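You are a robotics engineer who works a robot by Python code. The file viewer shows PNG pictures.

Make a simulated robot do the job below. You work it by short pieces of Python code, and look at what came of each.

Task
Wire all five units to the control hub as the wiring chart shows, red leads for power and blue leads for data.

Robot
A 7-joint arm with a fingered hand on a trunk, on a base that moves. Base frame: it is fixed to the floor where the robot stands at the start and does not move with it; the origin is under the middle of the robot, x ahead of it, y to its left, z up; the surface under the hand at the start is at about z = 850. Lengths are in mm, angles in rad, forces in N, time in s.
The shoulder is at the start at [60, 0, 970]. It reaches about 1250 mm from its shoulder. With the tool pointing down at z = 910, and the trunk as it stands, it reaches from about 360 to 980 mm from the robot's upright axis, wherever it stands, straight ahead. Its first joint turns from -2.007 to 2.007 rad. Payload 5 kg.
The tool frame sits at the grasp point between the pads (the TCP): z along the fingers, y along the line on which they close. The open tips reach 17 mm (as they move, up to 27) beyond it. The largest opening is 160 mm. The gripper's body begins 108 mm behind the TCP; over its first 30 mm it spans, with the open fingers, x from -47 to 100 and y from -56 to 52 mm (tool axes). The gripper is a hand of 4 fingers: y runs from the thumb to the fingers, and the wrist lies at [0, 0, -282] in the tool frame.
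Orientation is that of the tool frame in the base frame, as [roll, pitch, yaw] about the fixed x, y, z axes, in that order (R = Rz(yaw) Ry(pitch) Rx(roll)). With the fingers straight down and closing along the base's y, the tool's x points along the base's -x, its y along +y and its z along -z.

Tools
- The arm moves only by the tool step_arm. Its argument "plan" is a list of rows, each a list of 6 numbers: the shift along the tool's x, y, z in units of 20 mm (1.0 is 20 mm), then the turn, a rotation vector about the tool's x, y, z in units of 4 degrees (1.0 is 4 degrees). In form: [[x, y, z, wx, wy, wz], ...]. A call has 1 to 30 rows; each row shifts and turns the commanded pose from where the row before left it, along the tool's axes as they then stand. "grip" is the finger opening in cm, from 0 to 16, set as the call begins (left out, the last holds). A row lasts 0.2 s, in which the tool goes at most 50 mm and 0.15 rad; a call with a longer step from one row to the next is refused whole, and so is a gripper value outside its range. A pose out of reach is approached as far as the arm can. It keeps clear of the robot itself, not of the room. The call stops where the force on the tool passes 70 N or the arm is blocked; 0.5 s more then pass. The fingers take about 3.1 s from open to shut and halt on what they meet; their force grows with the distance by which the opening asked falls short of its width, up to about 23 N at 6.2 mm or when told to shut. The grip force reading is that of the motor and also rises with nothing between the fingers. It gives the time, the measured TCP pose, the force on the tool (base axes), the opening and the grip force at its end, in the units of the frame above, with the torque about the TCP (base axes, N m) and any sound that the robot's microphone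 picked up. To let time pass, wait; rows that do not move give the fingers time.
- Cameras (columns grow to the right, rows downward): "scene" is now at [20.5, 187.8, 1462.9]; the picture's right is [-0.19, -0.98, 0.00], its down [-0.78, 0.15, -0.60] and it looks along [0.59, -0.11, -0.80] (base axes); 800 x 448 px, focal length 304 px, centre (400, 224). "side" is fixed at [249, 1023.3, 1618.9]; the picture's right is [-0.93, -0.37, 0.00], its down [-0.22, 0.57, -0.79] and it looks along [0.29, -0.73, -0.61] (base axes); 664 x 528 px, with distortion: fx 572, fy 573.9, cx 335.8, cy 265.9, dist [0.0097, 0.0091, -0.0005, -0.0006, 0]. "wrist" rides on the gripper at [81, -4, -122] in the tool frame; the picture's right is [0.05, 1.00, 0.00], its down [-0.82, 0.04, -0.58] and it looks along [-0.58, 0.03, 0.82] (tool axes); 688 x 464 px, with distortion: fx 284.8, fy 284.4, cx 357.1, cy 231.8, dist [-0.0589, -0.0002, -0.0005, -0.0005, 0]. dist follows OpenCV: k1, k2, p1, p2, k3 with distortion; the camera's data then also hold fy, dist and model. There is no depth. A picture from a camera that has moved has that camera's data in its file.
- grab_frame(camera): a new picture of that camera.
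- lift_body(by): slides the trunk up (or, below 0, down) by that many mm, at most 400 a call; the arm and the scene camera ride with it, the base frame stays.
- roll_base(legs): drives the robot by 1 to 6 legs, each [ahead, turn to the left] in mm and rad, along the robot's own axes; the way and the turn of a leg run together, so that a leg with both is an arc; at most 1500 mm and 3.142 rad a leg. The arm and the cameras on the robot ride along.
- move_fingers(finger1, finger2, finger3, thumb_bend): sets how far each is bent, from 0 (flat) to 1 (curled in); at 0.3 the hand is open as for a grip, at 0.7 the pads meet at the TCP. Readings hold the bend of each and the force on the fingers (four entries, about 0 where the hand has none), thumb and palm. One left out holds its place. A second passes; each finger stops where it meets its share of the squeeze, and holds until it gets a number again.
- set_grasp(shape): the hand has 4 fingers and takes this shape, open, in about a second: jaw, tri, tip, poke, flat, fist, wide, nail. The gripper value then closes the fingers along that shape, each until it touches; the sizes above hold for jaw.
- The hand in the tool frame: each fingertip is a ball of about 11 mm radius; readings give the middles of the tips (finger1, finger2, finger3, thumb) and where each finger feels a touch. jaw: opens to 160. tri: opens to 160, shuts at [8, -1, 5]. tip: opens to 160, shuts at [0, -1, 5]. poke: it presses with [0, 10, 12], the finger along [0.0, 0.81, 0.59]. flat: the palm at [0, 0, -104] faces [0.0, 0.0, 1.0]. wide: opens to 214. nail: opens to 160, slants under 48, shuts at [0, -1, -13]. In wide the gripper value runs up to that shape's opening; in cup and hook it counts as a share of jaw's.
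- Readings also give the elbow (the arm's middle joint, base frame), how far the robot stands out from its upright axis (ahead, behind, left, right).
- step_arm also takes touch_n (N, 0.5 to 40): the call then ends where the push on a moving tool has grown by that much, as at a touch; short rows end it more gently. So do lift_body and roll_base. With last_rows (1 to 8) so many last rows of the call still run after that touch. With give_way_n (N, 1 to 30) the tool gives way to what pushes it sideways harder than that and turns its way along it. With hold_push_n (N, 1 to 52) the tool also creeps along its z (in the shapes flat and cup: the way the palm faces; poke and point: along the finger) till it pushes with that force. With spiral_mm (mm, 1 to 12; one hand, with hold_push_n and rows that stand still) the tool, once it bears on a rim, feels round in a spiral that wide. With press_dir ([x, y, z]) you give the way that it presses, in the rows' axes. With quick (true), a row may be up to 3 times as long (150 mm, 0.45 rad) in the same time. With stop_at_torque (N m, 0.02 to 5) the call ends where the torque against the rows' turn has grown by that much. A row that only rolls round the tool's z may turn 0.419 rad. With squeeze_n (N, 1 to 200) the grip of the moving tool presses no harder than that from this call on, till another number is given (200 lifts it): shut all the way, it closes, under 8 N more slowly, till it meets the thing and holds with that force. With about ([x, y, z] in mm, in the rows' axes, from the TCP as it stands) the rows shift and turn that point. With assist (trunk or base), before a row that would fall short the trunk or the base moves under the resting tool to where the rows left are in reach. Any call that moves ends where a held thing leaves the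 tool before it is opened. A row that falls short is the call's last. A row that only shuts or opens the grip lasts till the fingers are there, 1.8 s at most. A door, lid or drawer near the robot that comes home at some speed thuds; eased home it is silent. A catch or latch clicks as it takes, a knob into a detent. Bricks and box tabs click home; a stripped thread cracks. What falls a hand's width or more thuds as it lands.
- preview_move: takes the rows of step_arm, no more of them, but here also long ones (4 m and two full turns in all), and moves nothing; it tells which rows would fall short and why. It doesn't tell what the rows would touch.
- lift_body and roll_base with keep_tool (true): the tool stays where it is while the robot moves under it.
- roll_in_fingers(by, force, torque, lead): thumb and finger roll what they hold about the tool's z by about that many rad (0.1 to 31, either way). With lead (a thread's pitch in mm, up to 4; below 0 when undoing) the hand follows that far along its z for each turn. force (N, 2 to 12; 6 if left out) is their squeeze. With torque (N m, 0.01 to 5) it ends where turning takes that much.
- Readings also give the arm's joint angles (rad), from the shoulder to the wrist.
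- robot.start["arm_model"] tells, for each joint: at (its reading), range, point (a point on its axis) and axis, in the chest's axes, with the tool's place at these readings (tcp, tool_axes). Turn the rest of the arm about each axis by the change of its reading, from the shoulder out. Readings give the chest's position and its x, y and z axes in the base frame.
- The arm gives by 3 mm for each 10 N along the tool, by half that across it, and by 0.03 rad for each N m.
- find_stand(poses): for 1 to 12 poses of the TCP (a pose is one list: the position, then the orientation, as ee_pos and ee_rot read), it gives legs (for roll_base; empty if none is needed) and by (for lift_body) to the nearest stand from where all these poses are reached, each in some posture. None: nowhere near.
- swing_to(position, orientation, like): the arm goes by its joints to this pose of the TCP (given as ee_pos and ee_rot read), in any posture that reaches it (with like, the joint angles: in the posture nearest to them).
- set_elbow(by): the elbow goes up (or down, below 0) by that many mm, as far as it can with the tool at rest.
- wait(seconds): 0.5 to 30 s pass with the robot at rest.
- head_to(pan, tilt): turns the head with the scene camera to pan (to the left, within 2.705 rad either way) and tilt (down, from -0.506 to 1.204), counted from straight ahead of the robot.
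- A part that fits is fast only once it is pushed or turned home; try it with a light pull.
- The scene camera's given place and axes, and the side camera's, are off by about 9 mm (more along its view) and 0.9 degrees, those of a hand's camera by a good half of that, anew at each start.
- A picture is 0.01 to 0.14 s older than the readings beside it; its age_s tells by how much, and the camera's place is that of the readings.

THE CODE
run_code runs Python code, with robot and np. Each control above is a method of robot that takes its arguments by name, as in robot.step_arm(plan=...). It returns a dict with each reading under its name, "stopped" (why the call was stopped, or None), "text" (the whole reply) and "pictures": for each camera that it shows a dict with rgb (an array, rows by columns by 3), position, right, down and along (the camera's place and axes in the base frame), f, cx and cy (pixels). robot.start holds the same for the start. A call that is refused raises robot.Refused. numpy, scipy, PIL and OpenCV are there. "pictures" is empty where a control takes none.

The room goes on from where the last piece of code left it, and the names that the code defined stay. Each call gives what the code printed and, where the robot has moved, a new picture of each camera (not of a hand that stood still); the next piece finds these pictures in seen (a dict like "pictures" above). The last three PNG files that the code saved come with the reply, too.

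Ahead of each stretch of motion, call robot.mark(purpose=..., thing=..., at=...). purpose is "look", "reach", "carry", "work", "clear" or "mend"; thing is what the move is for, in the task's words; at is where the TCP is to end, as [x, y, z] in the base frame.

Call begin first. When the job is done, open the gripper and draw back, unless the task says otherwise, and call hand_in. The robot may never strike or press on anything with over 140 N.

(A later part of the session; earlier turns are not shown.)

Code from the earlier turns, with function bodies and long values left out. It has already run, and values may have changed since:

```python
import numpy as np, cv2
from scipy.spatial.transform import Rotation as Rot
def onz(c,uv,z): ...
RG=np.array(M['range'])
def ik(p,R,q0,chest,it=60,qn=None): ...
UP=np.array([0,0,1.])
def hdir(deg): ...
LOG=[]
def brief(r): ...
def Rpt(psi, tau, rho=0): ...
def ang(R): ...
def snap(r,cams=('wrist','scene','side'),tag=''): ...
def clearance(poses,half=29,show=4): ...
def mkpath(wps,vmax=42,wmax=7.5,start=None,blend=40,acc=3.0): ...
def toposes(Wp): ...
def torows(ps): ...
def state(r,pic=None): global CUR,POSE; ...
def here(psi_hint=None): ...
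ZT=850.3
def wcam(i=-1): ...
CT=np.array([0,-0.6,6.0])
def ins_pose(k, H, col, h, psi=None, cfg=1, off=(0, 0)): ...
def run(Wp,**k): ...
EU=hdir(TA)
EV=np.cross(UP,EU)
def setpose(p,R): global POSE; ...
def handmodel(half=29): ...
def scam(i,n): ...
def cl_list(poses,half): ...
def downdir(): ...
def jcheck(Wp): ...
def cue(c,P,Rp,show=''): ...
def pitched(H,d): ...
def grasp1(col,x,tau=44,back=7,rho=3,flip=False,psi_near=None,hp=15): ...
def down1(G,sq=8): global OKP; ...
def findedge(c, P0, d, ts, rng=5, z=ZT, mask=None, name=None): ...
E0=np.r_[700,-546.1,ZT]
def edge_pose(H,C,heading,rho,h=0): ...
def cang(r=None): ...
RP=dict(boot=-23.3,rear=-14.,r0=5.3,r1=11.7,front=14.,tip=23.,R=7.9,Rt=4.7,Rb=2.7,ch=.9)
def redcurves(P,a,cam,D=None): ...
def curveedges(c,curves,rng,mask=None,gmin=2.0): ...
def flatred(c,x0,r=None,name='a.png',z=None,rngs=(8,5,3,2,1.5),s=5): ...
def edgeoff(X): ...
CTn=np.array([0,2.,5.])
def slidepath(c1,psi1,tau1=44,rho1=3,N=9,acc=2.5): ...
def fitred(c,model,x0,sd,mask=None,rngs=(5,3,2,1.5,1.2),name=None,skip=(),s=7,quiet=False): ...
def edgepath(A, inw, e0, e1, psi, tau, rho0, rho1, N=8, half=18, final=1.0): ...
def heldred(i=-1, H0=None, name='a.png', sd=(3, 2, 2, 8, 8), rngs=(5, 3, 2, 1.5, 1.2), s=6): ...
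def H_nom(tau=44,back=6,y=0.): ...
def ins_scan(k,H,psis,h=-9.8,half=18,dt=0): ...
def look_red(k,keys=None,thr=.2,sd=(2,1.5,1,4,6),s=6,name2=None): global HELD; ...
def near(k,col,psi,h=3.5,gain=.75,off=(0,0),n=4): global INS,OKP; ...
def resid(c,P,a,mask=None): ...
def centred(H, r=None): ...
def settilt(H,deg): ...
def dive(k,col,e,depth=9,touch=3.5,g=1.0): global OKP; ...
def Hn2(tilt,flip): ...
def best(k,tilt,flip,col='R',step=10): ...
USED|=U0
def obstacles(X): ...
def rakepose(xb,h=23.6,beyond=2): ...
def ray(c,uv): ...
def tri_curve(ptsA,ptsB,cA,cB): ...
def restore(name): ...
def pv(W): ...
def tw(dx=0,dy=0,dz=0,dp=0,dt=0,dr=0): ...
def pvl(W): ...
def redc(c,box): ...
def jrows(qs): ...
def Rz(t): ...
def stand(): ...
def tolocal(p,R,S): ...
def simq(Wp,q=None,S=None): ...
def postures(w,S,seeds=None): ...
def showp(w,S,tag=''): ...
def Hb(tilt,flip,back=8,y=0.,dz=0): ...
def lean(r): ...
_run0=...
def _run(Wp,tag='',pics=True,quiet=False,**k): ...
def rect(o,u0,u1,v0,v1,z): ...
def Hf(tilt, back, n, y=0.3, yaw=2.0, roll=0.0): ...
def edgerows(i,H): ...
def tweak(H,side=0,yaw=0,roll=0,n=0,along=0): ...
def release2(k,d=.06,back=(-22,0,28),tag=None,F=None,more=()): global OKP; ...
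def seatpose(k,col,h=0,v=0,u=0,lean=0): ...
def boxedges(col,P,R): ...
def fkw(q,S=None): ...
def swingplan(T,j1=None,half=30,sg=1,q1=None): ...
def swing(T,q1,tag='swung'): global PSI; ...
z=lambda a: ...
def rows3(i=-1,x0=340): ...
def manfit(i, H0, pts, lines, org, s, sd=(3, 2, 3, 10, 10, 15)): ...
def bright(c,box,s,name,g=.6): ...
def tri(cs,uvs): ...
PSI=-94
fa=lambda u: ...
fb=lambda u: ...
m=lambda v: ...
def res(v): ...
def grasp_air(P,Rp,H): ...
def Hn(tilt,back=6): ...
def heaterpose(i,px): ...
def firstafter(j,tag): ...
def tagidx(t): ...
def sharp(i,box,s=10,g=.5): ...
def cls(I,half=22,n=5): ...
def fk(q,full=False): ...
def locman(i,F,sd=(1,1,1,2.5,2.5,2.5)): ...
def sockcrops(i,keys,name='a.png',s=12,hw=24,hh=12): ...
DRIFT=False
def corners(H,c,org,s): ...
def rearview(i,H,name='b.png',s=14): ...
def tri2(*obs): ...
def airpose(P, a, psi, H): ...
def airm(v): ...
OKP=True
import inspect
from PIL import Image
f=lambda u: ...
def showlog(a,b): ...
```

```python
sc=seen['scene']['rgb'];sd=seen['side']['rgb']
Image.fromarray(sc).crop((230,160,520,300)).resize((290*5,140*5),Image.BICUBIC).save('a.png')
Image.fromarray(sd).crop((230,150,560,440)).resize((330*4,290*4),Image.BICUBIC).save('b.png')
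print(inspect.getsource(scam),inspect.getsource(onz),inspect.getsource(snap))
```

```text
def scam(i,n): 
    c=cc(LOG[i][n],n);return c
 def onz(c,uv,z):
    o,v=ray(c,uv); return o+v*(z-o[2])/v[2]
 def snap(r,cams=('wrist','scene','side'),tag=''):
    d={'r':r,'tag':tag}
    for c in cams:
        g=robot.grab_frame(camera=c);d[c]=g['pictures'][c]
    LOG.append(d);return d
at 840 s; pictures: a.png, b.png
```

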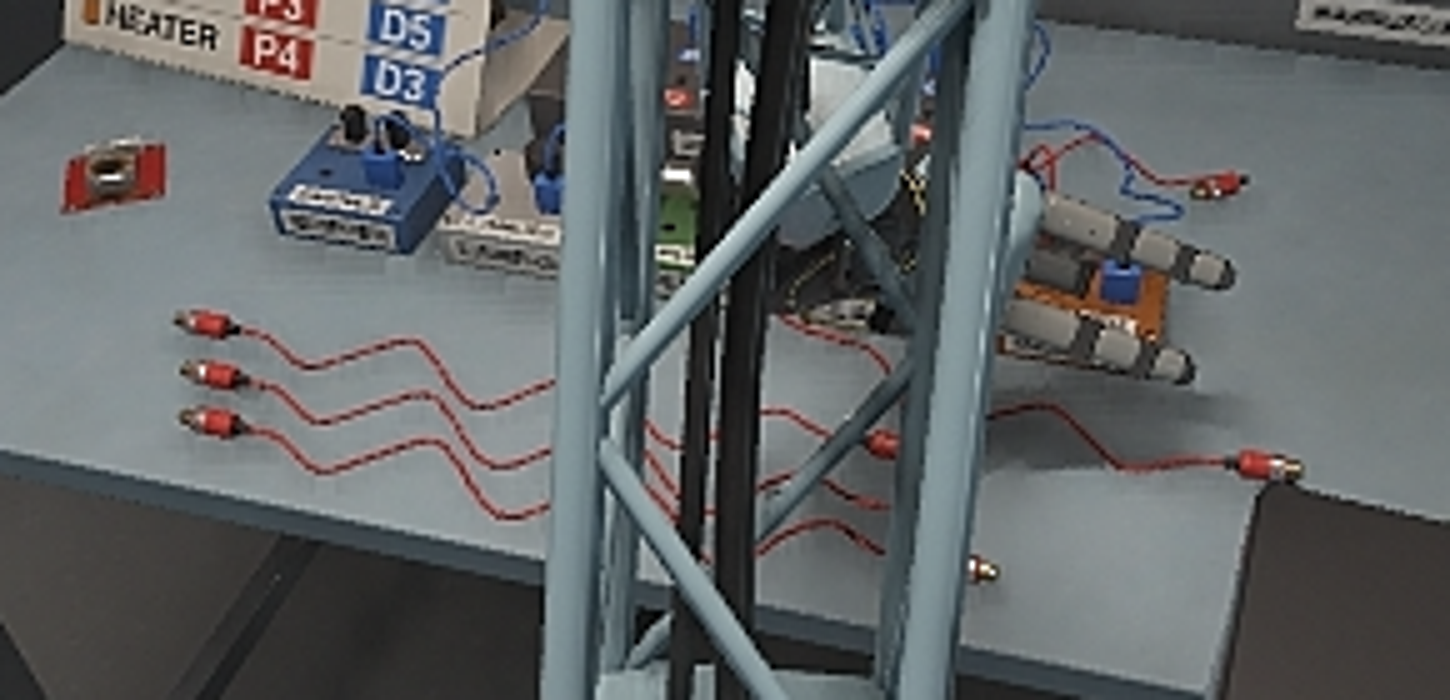

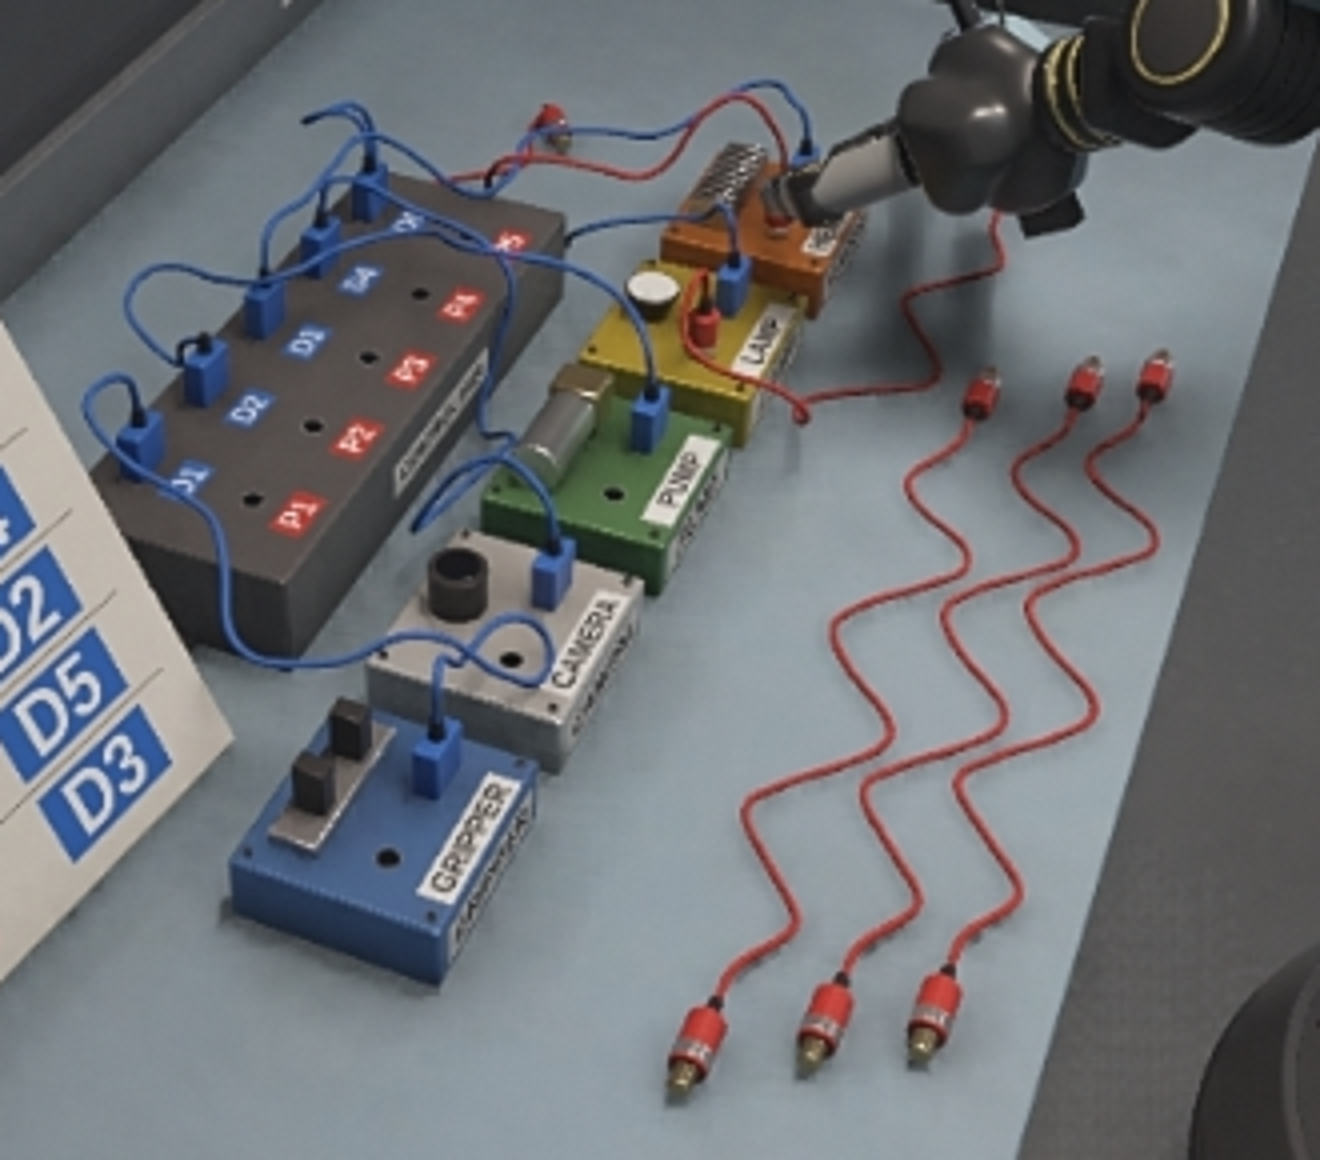

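```python
def fedge(y): return 213+y*np.tan(np.radians(3.32))
xb=np.array([245,-102,-93.])
G=grasp1('R',xb,tau=42,flip=True,hp=16.5,psi_near=-93);print(G)
A=np.array([fedge(-95)+9,-95,ZT+7.9]);Ew=edgepath(A,EU,9,3.5,-93.3,-42,3,26);print(Ew[[0,-1]])
I=ins_pose('pP',Hn2(42,True),'R',9,psi=-22);print(I,PSI)
def wristof(W): return W[:3]-282*Rpt(*W[3:])[:,2]
for W in(here(),G,Ew[-1],I): print(np.round(wristof(W)))
q0=np.array(CUR['joint angles'])
for x_b,y_b,dz in[(-177,99,160),(-177,99,260),(-290,80,0),(-290,80,100),(-360,80,0),(-360,80,-60)]:
    S=np.array([x_b,y_b,1040+dz,1.50])
    Wp=mkpath([np.r_[300,100,1000,-200,20,0],np.r_[260,-50,1000,-150,-10,0],G+[0,0,60,0,0,0],G,Ew[0],Ew[-1]],start=I+[0,0,60,0,0,0],vmax=25,wmax=6)
    Q,E=simq(Wp,q0,S);print(x_b,y_b,dz,'err %.3f'%E.max(),'min',np.round(Q.min(0),2),'max',np.round(Q.max(0),2),'end',np.round(Q[-1],2))
```

```text
[246.29 -91.69 870.56 -92.   -42.     3.  ]
final offset 1.0
[[217.25 -91.69 866.47 -93.3  -42.     3.  ]
 [210.02 -91.27 862.88 -93.3  -42.    26.  ]]
[ 488.97  141.16  929.25 -202.     48.      0.  ] -206.30784665544823
[ 248.  -11. 1111.]
[ 242.   97. 1080.]
[ 129.  102. 1051.]
[ 295.  220. 1118.]
-177 99 160 err 0.080 min [ 1.38  0.26 -0.22  2.19  0.79 -1.16 -2.24] max [ 1.95  0.86  0.32  2.57  2.86 -0.08  1.15] end [ 1.95  0.86  0.27  2.57  0.91 -1.16 -0.86]
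-177 99 260 err 0.000 min [ 1.09  0.5  -0.66  2.19 -2.43 -0.84  0.61] max [1.77 1.13 0.26 2.49 0.69 0.97 2.81] end [ 1.44  1.13 -0.21  2.48 -2.43  0.97  2.81]
-290 80 0 err 0.142 min [ 1.5   0.17  0.09  1.83  1.36 -1.14 -2.41] max [ 1.95  0.47  0.51  2.43  2.86 -0.4   0.38] end [ 1.67  0.42  0.09  2.43  1.36 -0.77 -1.34]
-290 80 100 err 0.079 min [ 1.53  0.32 -0.05  1.9   1.14 -0.97 -2.28] max [ 1.95  0.66  0.48  2.41  2.86 -0.31  0.76] end [ 1.56  0.66 -0.03  2.41  1.14 -0.79 -1.02]
-360 80 0 err 0.101 min [ 1.5   0.3   0.09  1.64  1.47 -1.23 -2.43] max [ 1.95  0.56  0.55  2.27  2.86 -0.43  0.19] end [ 1.65  0.49  0.09  2.27  1.47 -0.77 -1.48]
-360 80 -60 err 0.129 min [ 1.54  0.24  0.17  1.57  1.6  -1.33 -2.51] max [ 1.95  0.47  0.54  2.25  2.86 -0.48 -0.04] end [ 1.72  0.37  0.17  2.25  1.6  -0.78 -1.66]
at 840 s; pictures: none, as the robot has not moved
```

```python
from scipy.spatial.transform import Slerp
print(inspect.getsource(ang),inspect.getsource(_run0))
def mkp(wps,vmax=42,wmax=7.5,start=None,blend=40,acc=3.0):
    W=np.array([here() if start is None else start]+[np.r_[w,np.zeros(6-len(w))] for w in wps],float)
    Rs=Rot.from_matrix(np.array([Rpt(*w[3:]) for w in W]));k=vmax/wmax
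    dl=lambda P,R:np.maximum(np.linalg.norm(np.diff(P,axis=0),axis=1),np.degrees((R[:-1].inv()*R[1:]).magnitude())*k)+1e-9
    cum=np.r_[0,np.cumsum(dl(W[:,:3],Rs))];n=max(int(cum[-1]),4);s=np.linspace(0,cum[-1],n+1).clip(0,cum[-1])
    q=Slerp(cum,Rs)(s).as_quat()
    for i in range(1,len(q)):
        if q[i]@q[i-1]<0: q[i]*=-1
    D=np.c_[np.array([np.interp(s,cum,W[:,j]) for j in range(3)]).T,q];b=int(min(blend,n//2))
    if b>0 and len(W)>2:
        ext=np.vstack([2*D[0]-D[b:0:-1],D,2*D[-1]-D[-2:-b-2:-1]]);w=np.hanning(2*b+1);w/=w.sum()
        D=np.array([np.convolve(ext[:,j],w,'valid') for j in range(7)]).T
    Rd=Rot.from_quat(D[:,3:]);cum=np.r_[0,np.cumsum(dl(D[:,:3],Rd))];T=cum[-1]
    for N in range(1,200):
        i=np.arange(N)+.5;v=np.minimum(1,np.minimum(i+.3,N-i+.3)/acc)
        if v.sum()*vmax>=T: break
    s=(np.r_[0,np.cumsum(v)]/v.sum()*T).clip(0,T)
    A=np.array([ang(m) for m in Slerp(cum,Rd)(s).as_matrix()]);A[:,0]=np.degrees(np.unwrap(np.radians(A[:,0])));A[:,0]+=360*np.round((W[0,3]-A[0,0])/360)
    return np.c_[np.array([np.interp(s,cum,D[:,j]) for j in range(3)]).T,A]
def planp(wps,half=29,pre=True,show=4,**k):
    global OKP
    Wp=mkp(wps,**k);ps=toposes(Wp);clearance(ps,half,show);rows=torows(ps);OKP=True
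    if pre:
        if len(rows)>30: rows=torows(ps[::2] if len(ps)%2 else ps[::2]+ps[-1:])
        t=robot.preview_move(plan=rows)['text'].split('\n')[0];print(len(Wp)-1,'rows;',t[:400]);OKP='every row is in reach' in t
    return Wp
U=lambda dz:np.array([0,0,dz,0,0,0.])
for x_b,y_b,dz in[(-177,99,160),(-177,99,260),(-177,99,330),(-290,80,0),(-290,80,100),(-360,80,0),(-360,80,-60)]:
    S=np.array([x_b,y_b,1040+dz,1.50])
    Wp=mkp([G+U(90),G,Ew[0],Ew[-1],Ew[-1]+U(80),I+U(70),I],start=I+U(60),vmax=25,wmax=6)
    Q,E=simq(Wp,q0,S);print(x_b,y_b,dz,'err %.3f'%E.max(),'min',np.round(Q.min(0),2),'max',np.round(Q.max(0),2),'end',np.round(Q[-1],2))
print(np.round(mkp([I+U(70)],start=Ew[-1]+U(80),vmax=40,wmax=8)[::2]))
```

```text
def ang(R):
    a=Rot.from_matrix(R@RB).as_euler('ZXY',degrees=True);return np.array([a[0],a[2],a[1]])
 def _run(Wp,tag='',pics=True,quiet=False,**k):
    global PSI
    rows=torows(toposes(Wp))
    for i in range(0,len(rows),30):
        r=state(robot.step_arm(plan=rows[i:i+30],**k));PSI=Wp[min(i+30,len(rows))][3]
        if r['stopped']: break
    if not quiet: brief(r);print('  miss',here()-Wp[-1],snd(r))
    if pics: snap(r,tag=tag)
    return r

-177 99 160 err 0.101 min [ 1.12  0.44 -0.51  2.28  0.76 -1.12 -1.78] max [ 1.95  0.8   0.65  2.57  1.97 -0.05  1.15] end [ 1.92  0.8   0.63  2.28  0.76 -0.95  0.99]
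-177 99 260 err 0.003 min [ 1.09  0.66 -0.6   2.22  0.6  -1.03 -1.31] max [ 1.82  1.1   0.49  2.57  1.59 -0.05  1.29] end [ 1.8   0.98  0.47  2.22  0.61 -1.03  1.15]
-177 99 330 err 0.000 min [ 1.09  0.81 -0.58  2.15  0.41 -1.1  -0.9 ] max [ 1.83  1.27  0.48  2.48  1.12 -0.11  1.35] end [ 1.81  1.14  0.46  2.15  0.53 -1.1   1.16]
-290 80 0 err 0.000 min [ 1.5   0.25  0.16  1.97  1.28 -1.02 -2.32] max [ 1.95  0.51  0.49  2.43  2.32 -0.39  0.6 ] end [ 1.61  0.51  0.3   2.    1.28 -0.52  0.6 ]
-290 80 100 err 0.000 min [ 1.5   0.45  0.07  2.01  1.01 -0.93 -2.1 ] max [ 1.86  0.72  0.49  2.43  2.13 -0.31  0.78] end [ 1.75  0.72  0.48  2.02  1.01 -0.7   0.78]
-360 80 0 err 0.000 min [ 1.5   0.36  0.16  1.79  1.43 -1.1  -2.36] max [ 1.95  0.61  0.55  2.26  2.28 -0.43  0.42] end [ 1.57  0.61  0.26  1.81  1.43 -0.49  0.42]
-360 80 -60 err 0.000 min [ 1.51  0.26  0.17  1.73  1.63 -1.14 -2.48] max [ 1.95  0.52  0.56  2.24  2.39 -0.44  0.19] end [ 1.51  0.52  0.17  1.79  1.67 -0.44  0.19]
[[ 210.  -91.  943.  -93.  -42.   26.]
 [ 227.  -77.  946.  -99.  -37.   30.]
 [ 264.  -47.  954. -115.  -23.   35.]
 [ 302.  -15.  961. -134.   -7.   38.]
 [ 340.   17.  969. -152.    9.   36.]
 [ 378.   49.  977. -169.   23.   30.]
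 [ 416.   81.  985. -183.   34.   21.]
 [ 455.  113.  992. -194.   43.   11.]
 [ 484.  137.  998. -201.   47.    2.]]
at 840 s; pictures: none, as the robot has not moved
```

```python
B=np.array([l['r']['robot x, y, heading'] for l in LOG if 'robot x, y, heading' in l['r']]);u=[B[0]]
for b in B:
    if np.abs(b-u[-1]).max()>20: u.append(b)
print(np.round(u,2))
def after(legs,b=None):
    x,y,t=CUR['robot x, y, heading'] if b is None else b
    for L,a in legs:
        ch=L*(np.sinc(a/2/np.pi));x+=ch*np.cos(t+a/2);y+=ch*np.sin(t+a/2);t+=a
    return np.array([x,y,t])
def preroll(W,legs):
    # the pose to take now, so that the roll carries it to W
    b0=np.array(CUR['robot x, y, heading']);b1=after(legs);d=b0[2]-b1[2]
    return np.r_[b0[:2]+(Rz(d)@np.r_[W[:2]-b1[:2],0])[:2],W[2],W[3]+np.degrees(d),W[4:]]
legs=[[50,.8],[150,0],[50,-.73]];print(after(legs))
T=preroll(G+U(150),legs);print(T)
Wp=planp([here()+[-25,0,60,0,0,0],T],25,vmax=36,wmax=8.2);jcheck(Wp)
```

```text
[[  -3.2     2.1     0.  ]
 [-132.8     1.2    -0.  ]
 [-193.4     1.3    -0.  ]
 [ -42.6     0.1    -0.01]
 [-250.   -167.3     1.43]
 [-220.2    71.4     1.47]
 [-245.   -180.8     1.46]
 [-136.8    73.6     1.47]
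 [-170.5  -258.9     1.46]
 [-139.6    72.4     1.46]
 [-166.    365.5     1.47]
 [-184.5   180.9     1.47]
 [-273.8  -661.2     1.46]
 [-208.1  -139.1     1.44]]
[-328.54   71.94    1.51]
[ 353.87 -342.84 1020.56  -96.01  -42.      3.  ]
clear: plug hP/f2 22.9@0, plug hP/thumb 26.5@0, plug lD/thumb 28.5@0, plug hP/nail 31.1@0
21 rows; every row is in reach
joint margins [0.11 0.44 2.25 0.21 0.42 0.93 0.48] j2min 0.13 ikerr 0.000 end [ 1.83  0.33  0.3   1.98  2.15 -1.08 -2.52]
at 840 s; pictures: scene, wrist, side
```

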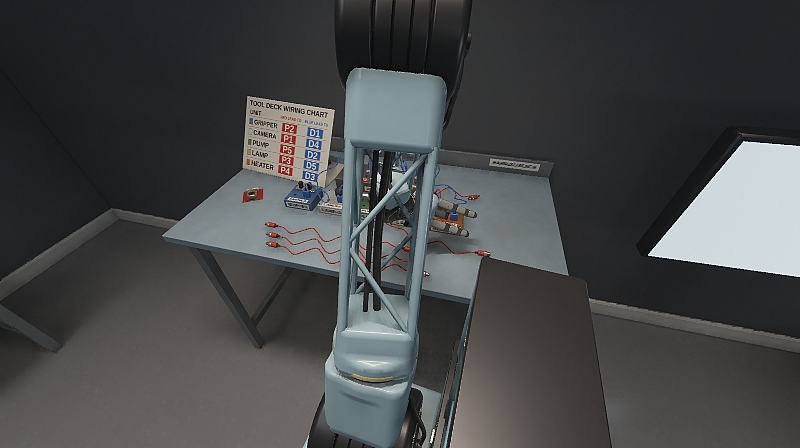

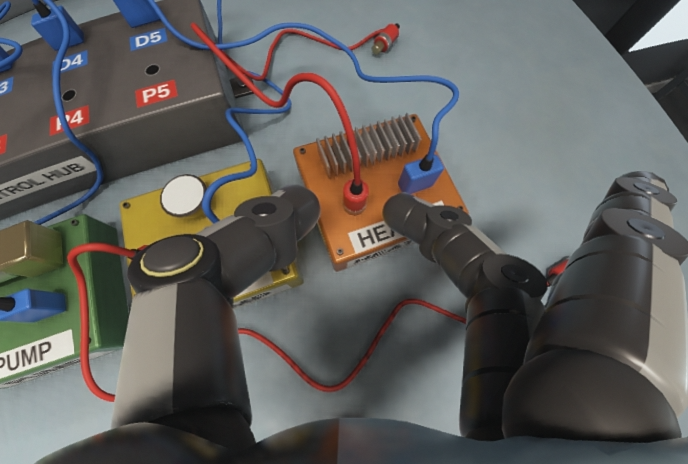

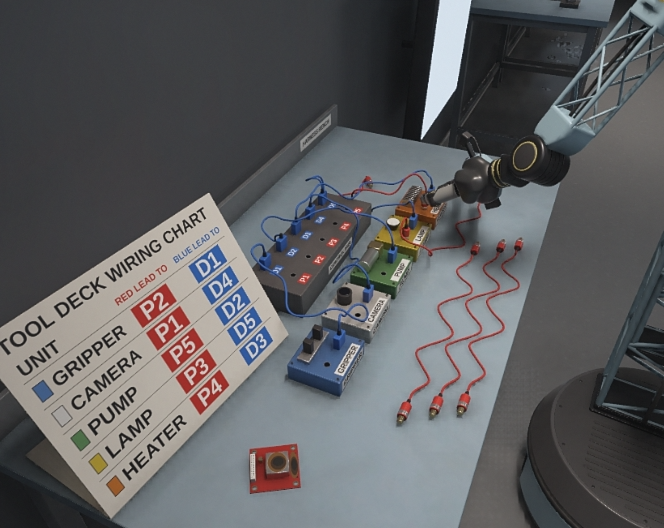

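```python
robot.mark(purpose='reach',thing='red lead',at=G[:3].round().tolist())
r=run(Wp,pics=False,grip=2.8)
r=state(robot.roll_base(legs=legs));lean(r);brief(r);print(r['robot x, y, heading'],here());PSI=here()[3];snap(r,tag='rolled');
```

```text
t 845.2 stop None pos [ 352.9 -344.1 1022.4] psi/tau/roll [-96.4 -42.3   2.8] F [-0.1 -1.   0. ] open 28.1 gf 0.1
  bend [0.01, 0.63, 0.02, 0.63] ff [0.0, 0.1, 0.0, 0.0, 0.0, 0.0] tips [-0.3, 25.0, 5.5] [0.6, -26.2, 3.3] q [ 1.68  0.32  0.13  1.98  2.19 -1.04 -2.55]
  miss [-1.75 -0.87  0.78 -0.28 -0.21 -0.23] []
t 850.8 stop None pos [ 248.7  -90.8 1019.8] psi/tau/roll [-92.1 -42.2   2.9] F [-0.8  0.6 -0.3] open 28.1 gf 0.1
  bend [0.01, 0.63, 0.02, 0.63] ff [0.1, 0.1, 0.0, 0.1, 0.0, 0.1] tips [-0.3, 25.0, 5.5] [0.6, -26.2, 3.3] q [ 1.68  0.32  0.13  1.98  2.19 -1.04 -2.55]
[-330.1, 78.2, 1.515] [ 250.07  -91.08 1018.59  -92.14  -42.23    2.82]
at 851 s; pictures: scene, wrist, side
```

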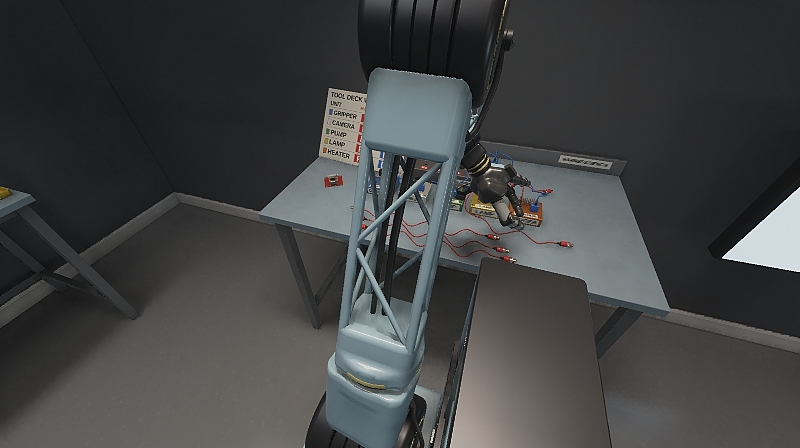

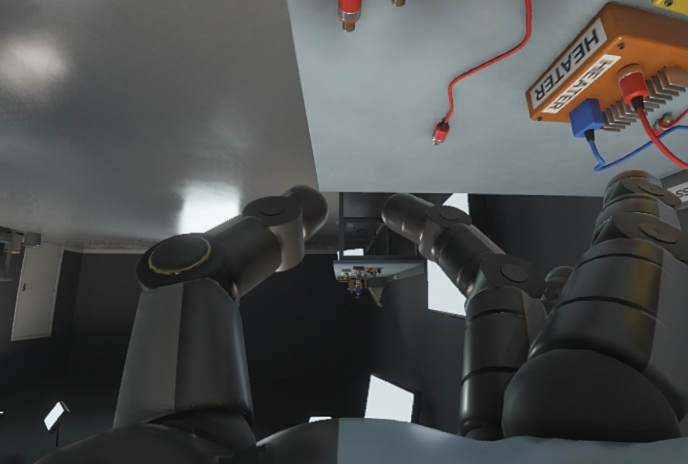

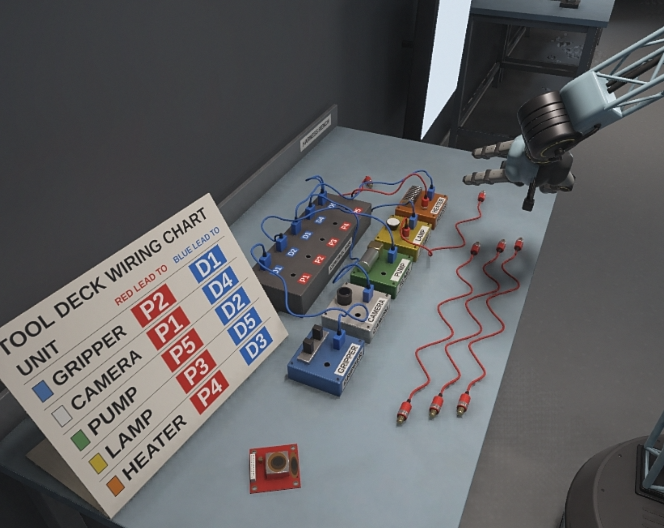

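```python
w=wcam(-1);print(onz(w,(349,12),ZT+8),onz(w,(441,132),ZT+8),[onz(w,u,ZT) for u in[(287,2),(302,95),(318,190)]])
X=onz(w,(349,10),ZT+8);xb=np.array([X[0],-102,-93.])
G=grasp1('R',xb,tau=42,flip=True,hp=16.5,psi_near=-93)
Wp=planp([G+U(50)],25,pre=False,vmax=30);r=run(Wp,tag='hover')
w=wcam(-1);xb=flatred(w,xb);print(xb)
o,pts=findedge(w,np.array([fedge(0),0]),EV,np.arange(-260,0,30),rng=9);print(o[:,0])
```

```text
[ 246.42 -111.14  858.3 ] [ 360.53 -273.26  858.3 ] [array([ 201.  , -108.83,  850.3 ]), array([ 193.82, -212.46,  850.3 ]), array([ 174.12, -502.29,  850.3 ])]
clear: table/nail 49.7@6, table/thumb 53.4@6, table/f1 55.3@6, table/f2 56.1@6
t 852.4 stop None pos [245.6 -87.9 923. ] psi/tau/roll [-91.9 -42.3   2.9] F [-0.3 -0.3 -0.1] open 28.1 gf 0.1
  bend [0.01, 0.63, 0.02, 0.63] ff [0.1, 0.0, 0.0, 0.1, 0.1, 0.1] tips [-0.3, 25.0, 5.5] [0.6, -26.2, 3.3] q [ 1.65  0.45  0.09  2.05  2.08 -0.93 -2.35]
  miss [-1.67  4.94  1.51 -0.08 -0.34 -0.05] []
red fit [245.94 -99.12 -94.34] n 102 err 0.39
[245.94 -99.12 -94.34]
edge offsets [-8.7  1.1  7.5  7.1  6.9  7.   7.2  7.  -8.7]
[-260. -230. -200. -170. -140. -110.  -80.  -50.  -20.]
at 852 s; pictures: scene, wrist, side, a.png
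```

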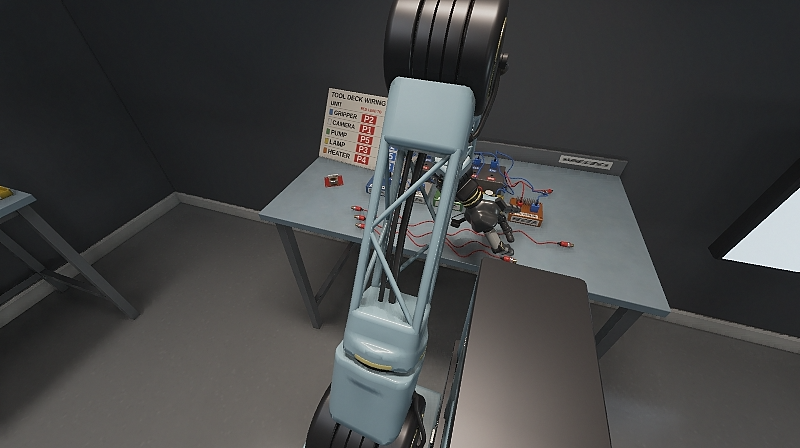

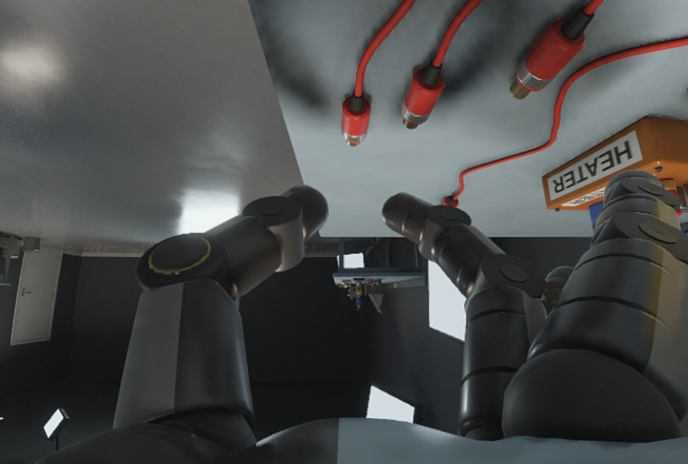

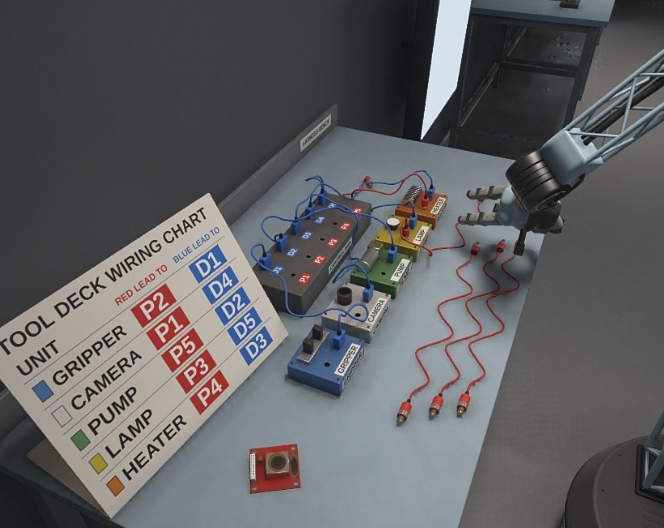

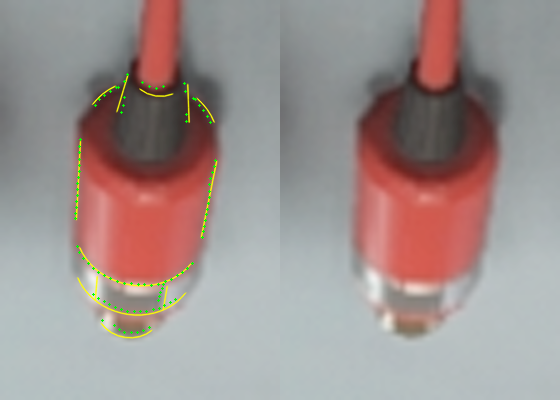

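```python
x2=flatred(w,[281,-80,-93],name='b.png');x1=flatred(w,[333,-50,-93],name=None);print(x2,x1)
d=np.r_[x2[:2]-xb[:2],0];print('R2b across, along',d@np.cross(UP,hdir(xb[2])),d@hdir(xb[2]))
EF=np.array([213-7.1,0,ZT])
def fin(X): return (np.r_[X[:2],ZT]-EF)@EU
print(fin(xb));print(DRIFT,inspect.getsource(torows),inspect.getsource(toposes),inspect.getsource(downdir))
```

```text
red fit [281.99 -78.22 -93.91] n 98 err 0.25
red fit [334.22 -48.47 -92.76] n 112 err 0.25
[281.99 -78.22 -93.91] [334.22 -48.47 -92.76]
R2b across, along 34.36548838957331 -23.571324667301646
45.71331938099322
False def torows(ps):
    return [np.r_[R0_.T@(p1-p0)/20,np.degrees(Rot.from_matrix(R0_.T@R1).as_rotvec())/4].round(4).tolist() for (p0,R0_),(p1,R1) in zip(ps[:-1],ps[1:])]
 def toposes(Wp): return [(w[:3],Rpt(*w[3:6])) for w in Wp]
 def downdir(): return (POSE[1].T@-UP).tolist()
at 852 s; pictures: b.png
```

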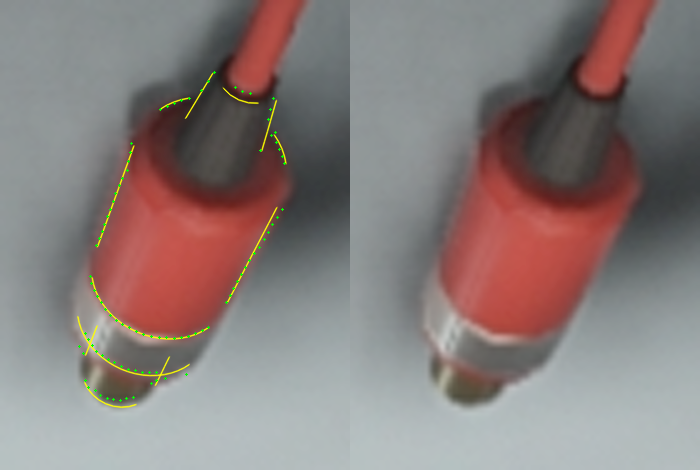

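```python
def down2(G,grip=None,sq=5,vmax=13):
    global OKP
    h=here();OKP=True
    A=mkpath([G+[0,0,min(22,(h[2]-G[2])*.6),0,0,0],G+[0,0,4,0,0,0]],vmax=vmax,wmax=6,blend=8,acc=2)
    r=run(A,pics=False,quiet=True,**({} if grip is None else {'grip':grip}))
    b=here();W=np.array([G+[0,0,min(4,b[2]-G[2])-k*1.2,0,0,0] for k in range(10)]);W=np.vstack([b,W[0]*.6+b*.4,W[1:]])
    r=run(W,pics=False,touch_n=2.5,quiet=True,squeeze_n=sq)
    p,R=POSE;print('touch',r['stopped'] is not None,r.get('touch'),'off',here()-G,'pinch height %.1f'%((p+R@CT)[2]-ZT),r['finger forces'],r['force'],r['fingertips'][1],r['fingertips'][3])
    snap(r,cams=('wrist',),tag='down');return r
G=grasp1('R',xb,tau=42,flip=True,hp=16.5,psi_near=-93,back=6.5);G[:3]-=2*Rpt(*G[3:])[:,1]*[1,1,0]
r=down2(G,grip=2.0)
Image.fromarray(LOG[-1]['wrist']['rgb']).crop((270,140,450,260)).resize((900,600),Image.BICUBIC).save('a.png')
```

```text
touch True None off [ 1.52 -0.69  3.21  0.19  0.32  0.16] pinch height 19.0 [0.0, 0.0, 0.0, 0.1, 0.0, 0.0] [-0.7, 0.0, -0.1] [0.4, 20.8, 6.9] [0.7, -23.2, 3.9]
at 855 s; pictures: scene, wrist, side, a.png
```

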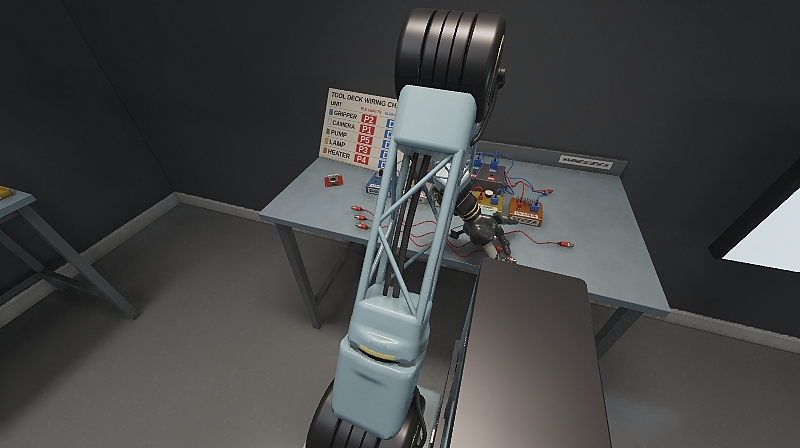

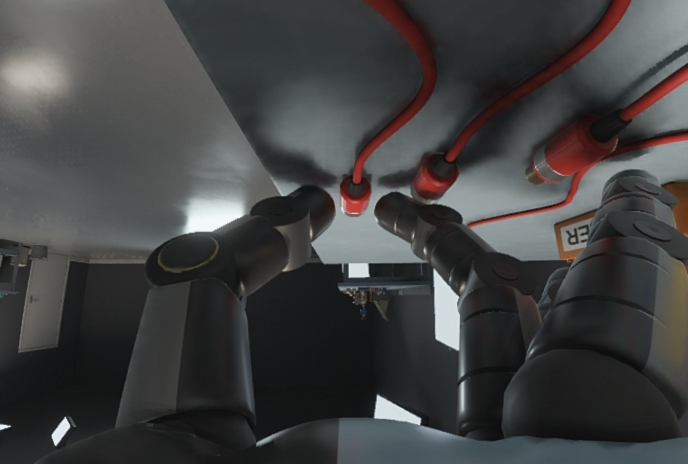

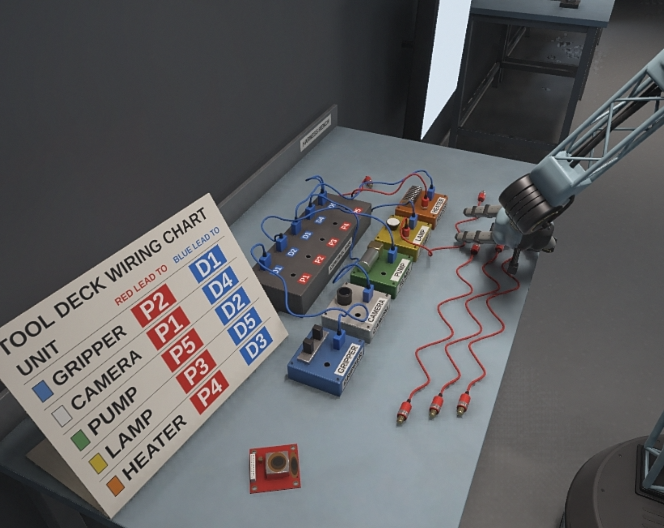

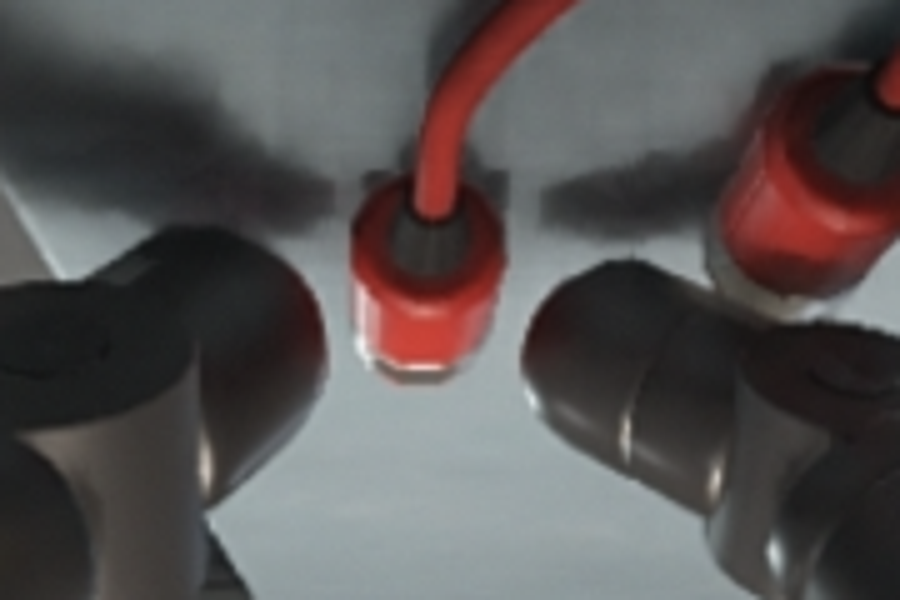

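```python
b=here();c0=b[:3]+Rpt(*b[3:])@CTn;print(fin(c0),c0)
c1=c0-(fin(c0)-11)*EU
Wp=slidepath(c1,-93.3,-42,3,N=8);OKP=True
robot.mark(purpose='carry',thing='red lead',at=Wp[-1][:3].round().tolist())
r=run(Wp,tag='slid',grip=1.15,squeeze_n=4,hold_push_n=3,press_dir=downdir());cang()
p,R=POSE;print('pinch height %.1f'%((p+R@CT)[2]-ZT))
w=wcam(-1);o,pts=findedge(w,EF,EV,np.arange(-80,20,12),rng=6)
xs=flatred(w,np.r_[(p+R@CT)[:2]+6.5*hdir(-93.3)[:2],-93.3],name='b.png');print(fin(xs))
Image.fromarray(LOG[-1]['wrist']['rgb']).crop((270,140,450,260)).resize((900,600),Image.BICUBIC).save('a.png')
```

```text
48.4083342124999 [248.97 -93.37 870.15]
t 857.6 stop None pos [210.3 -87.5 869.4] psi/tau/roll [-93.5 -42.2   3.2] F [-0.5 -0.4  1.7] open 11.1 gf 0.1
  bend [0.01, 0.67, 0.03, 0.68] ff [0.8, 0.3, 0.0, 0.1, 0.6, 0.0] tips [-0.2, 16.5, 6.3] [-0.3, -19.4, 5.5] q [ 1.62  0.49  0.06  2.15  2.   -0.86 -2.18]
  miss [ 0.19  1.04 -4.3  -0.19 -0.28  0.16] []
contact [([5.0, -8.4, 2.2], 33.0), ([2.7, 11.7, 3.6], 21.0)] ff [0.8, 0.3, 0.0, 0.1, 0.6, 0.0] F [-0.5, -0.4, 1.7] z 869.4 gap 35.9
pinch height 14.7
edge offsets [ 0.1  0.6  0.2  0.1 -0.2  0.6  0.6  0.6 -5.7]
red fit [210.42 -95.82 -92.92] n 42 err 0.64
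10.057832580154503
at 858 s; pictures: scene, wrist, side, b.png, a.png
```

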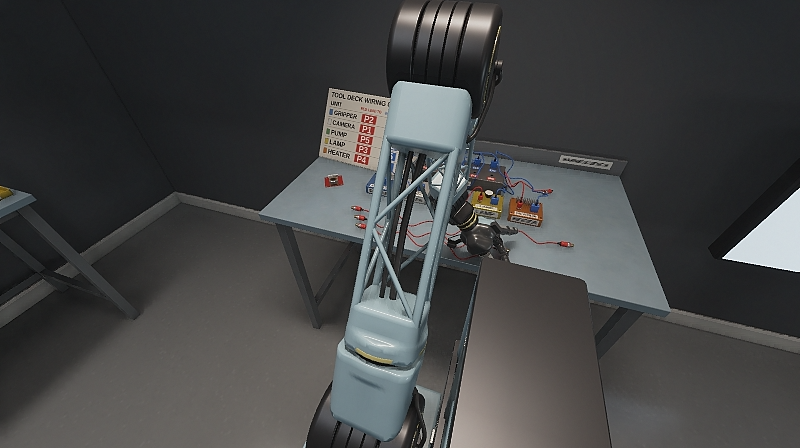

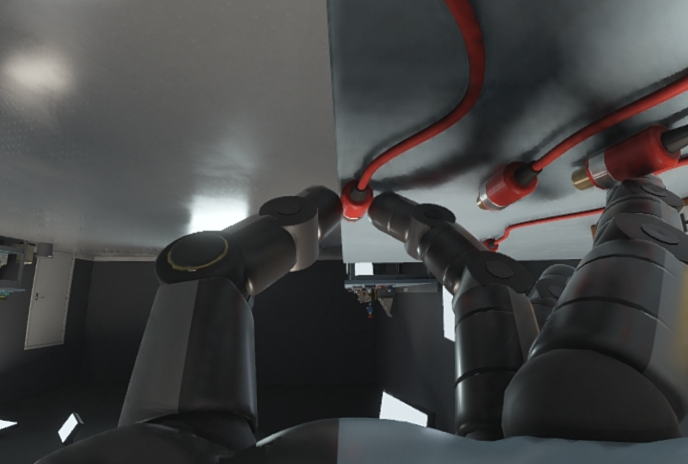

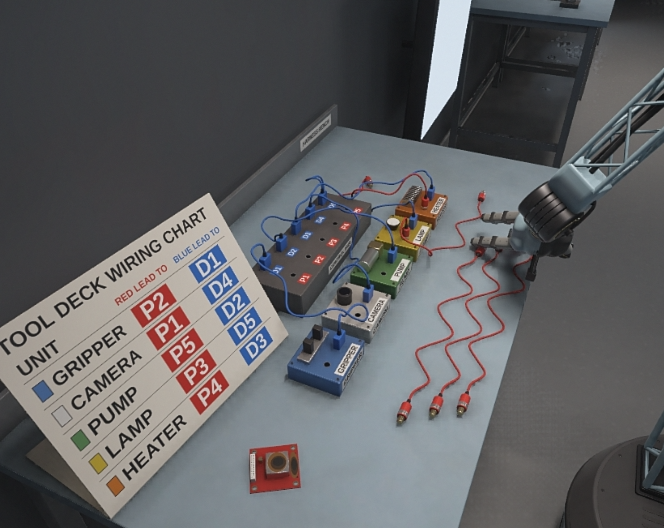

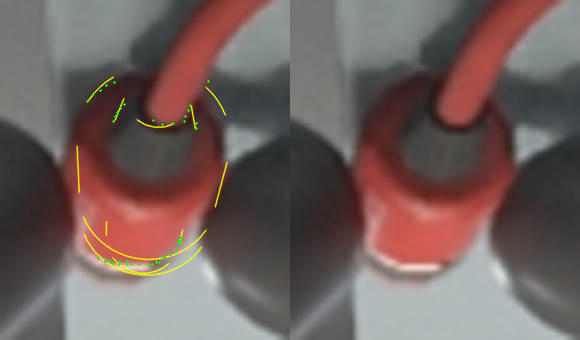

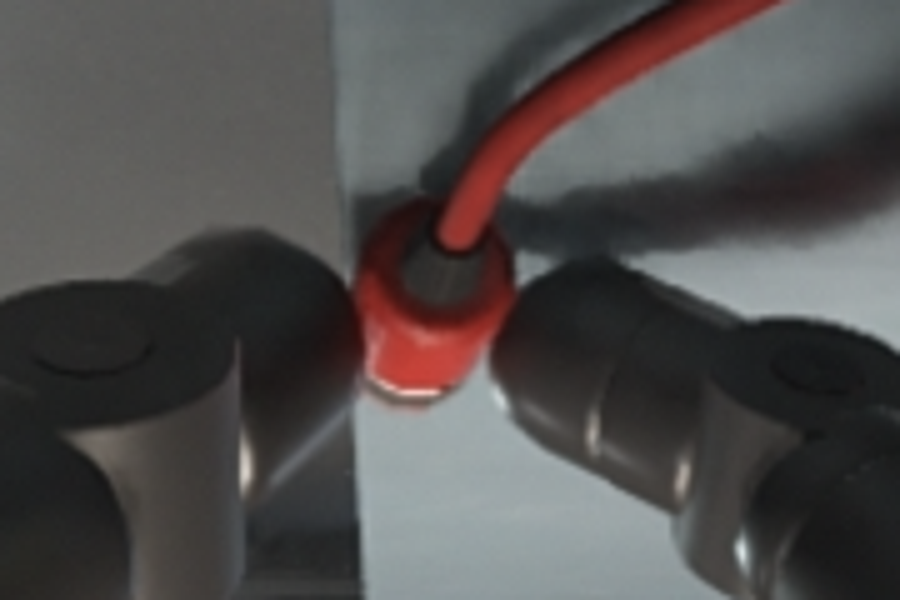

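```python
p,R=POSE;c0=p+R@CT;print(c0,fin(c0))
A=np.r_[c0[:2],ZT+7.9];A+=(10.2-fin(A))*EU
Ew=edgepath(A,EU,10.2,4,-93.3,-42,3.2,26);print(Ew[0]-here())
Wp=np.vstack([here(),Ew[1:]]);print(np.round(Wp,1));jcheck(Wp);OKP=True
robot.mark(purpose='reach',thing='red lead',at=Wp[-1][:3].round().tolist())
r=run(Wp,tag='edge',grip=1.46,squeeze_n=4);cang()
Image.fromarray(LOG[-1]['wrist']['rgb']).crop((270,140,450,260)).resize((900,600),Image.BICUBIC).save('a.png')
```

```text
[209.22 -90.7  864.99] 8.568154164948634
final offset 1.0
[ 1.76 -0.79 -3.04  0.19  0.28  0.04]
[[209.8 -86.7 869.5 -93.5 -42.3   3.2]
 [210.5 -87.4 865.9 -93.3 -42.    5.1]
 [209.1 -87.3 865.1 -93.3 -42.    7.8]
 [207.5 -87.2 864.1 -93.3 -42.   11.1]
 [205.9 -87.2 863.  -93.3 -42.   14.6]
 [204.3 -87.1 863.  -93.3 -42.   18.1]
 [204.1 -87.1 863.  -93.3 -42.   21.4]
 [203.8 -87.  862.9 -93.3 -42.   24.1]
 [203.7 -87.  862.9 -93.3 -42.   26. ]]
joint margins [0.33 0.76 2.51 0.2  0.87 1.15 0.83] j2min 0.45 ikerr 0.000 end [ 1.54  0.45 -0.04  2.36  1.43 -0.72 -1.39]
t 859.8 stop None pos [203.2 -88.5 863.2] psi/tau/roll [-93.6 -41.8  25.4] F [0.4 0.4 0.8] open 15.7 gf 0.2
  bend [0.02, 0.66, 0.01, 0.66] ff [0.1, 0.7, 0.0, 0.0, 0.5, 0.0] tips [0.2, 18.1, 6.1] [0.0, -19.7, 3.8] q [ 1.54  0.45 -0.04  2.35  1.45 -0.72 -1.41]
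  miss [-0.26 -0.15  0.02 -0.22  0.11 -0.62] []
contact [([0.4, -8.6, 0.1], 2.7), ([-0.2, 10.5, 2.2], 11.9)] ff [0.1, 0.7, 0.0, 0.0, 0.5, 0.0] F [0.4, 0.4, 0.8] z 863.2 gap 37.8
at 860 s; pictures: scene, wrist, side, a.png
```

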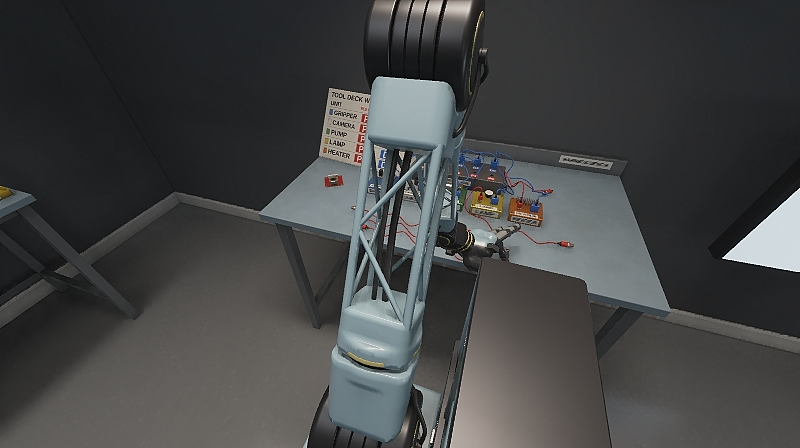

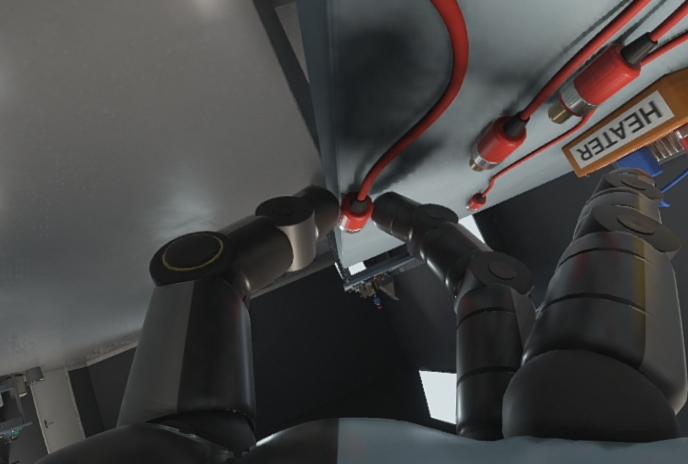

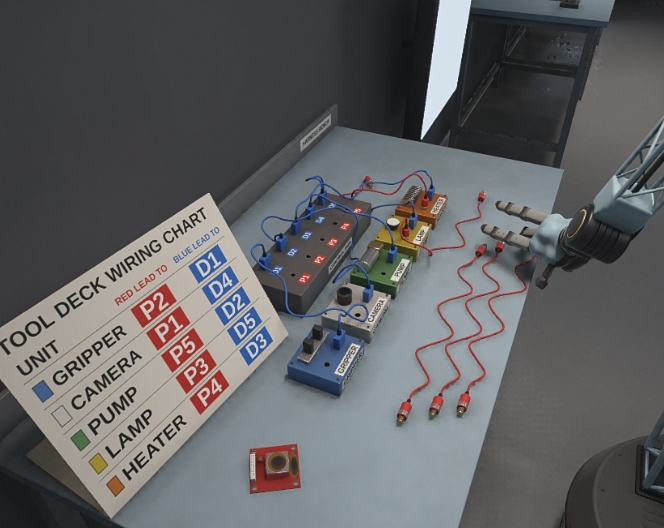

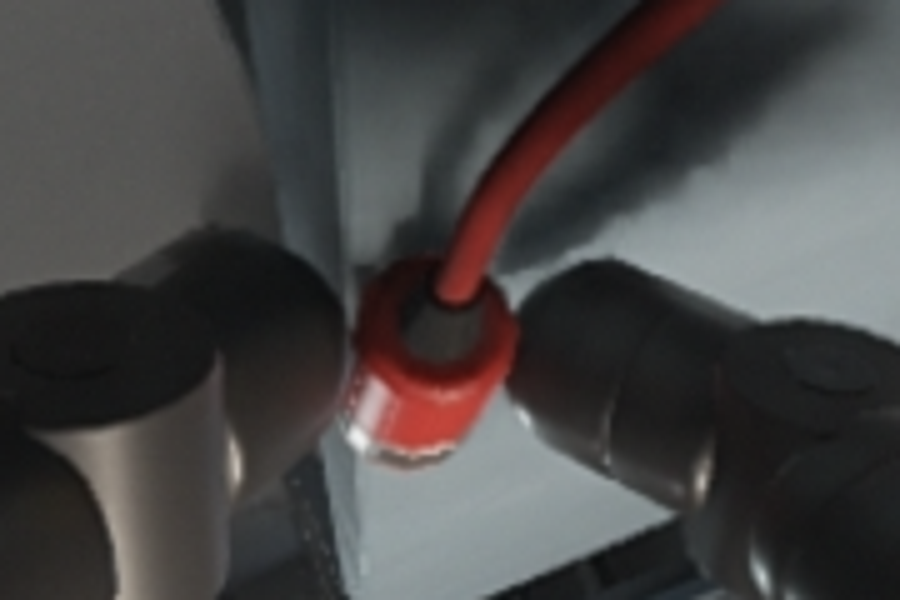

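```python
p,R=POSE
H0=H_nom(-42,5,-1);H0=tweak(H0,yaw=0)
for yw in(-12,12):
    Hx=heldred(-1,tweak(H0,yaw=yw),name='a.png' if yw<0 else 'b.png',sd=(5,2,2,10,5),rngs=(4,3,2,1.5,1.2),s=8)
print(RP)
```

```text
red fit [ 0.76 -0.53  1.3  -3.81 -0.62] n 39 err 0.18
held [-3.46 -0.35  9.93] axis [-0.73 -0.14  0.67] tilt 42.6 yaw -8.2 tips [array([ -7.9, -17.5,  -0.3]), array([-3.9, 20.1, -2.2])]
red fit [-1.78  0.39  0.72  6.92 -0.45] n 53 err 0.14
held [-1.92 -2.27  7.74] axis [-0.73  0.09  0.67] tilt 42.4 yaw 5.1 tips [array([ -0.9, -20.5,   0.2]), array([-5.6, 17. , -1.6])]
{'boot': -25.1, 'rear': -14.4, 'r0': 4.15, 'r1': 11.2, 'front': 14.0, 'tip': 23.65, 'R': 7.85, 'Rt': 4.7, 'Rb': 3.05, 'ch': 0.9, 'Ra': 4.45}
at 860 s; pictures: a.png, b.png
```

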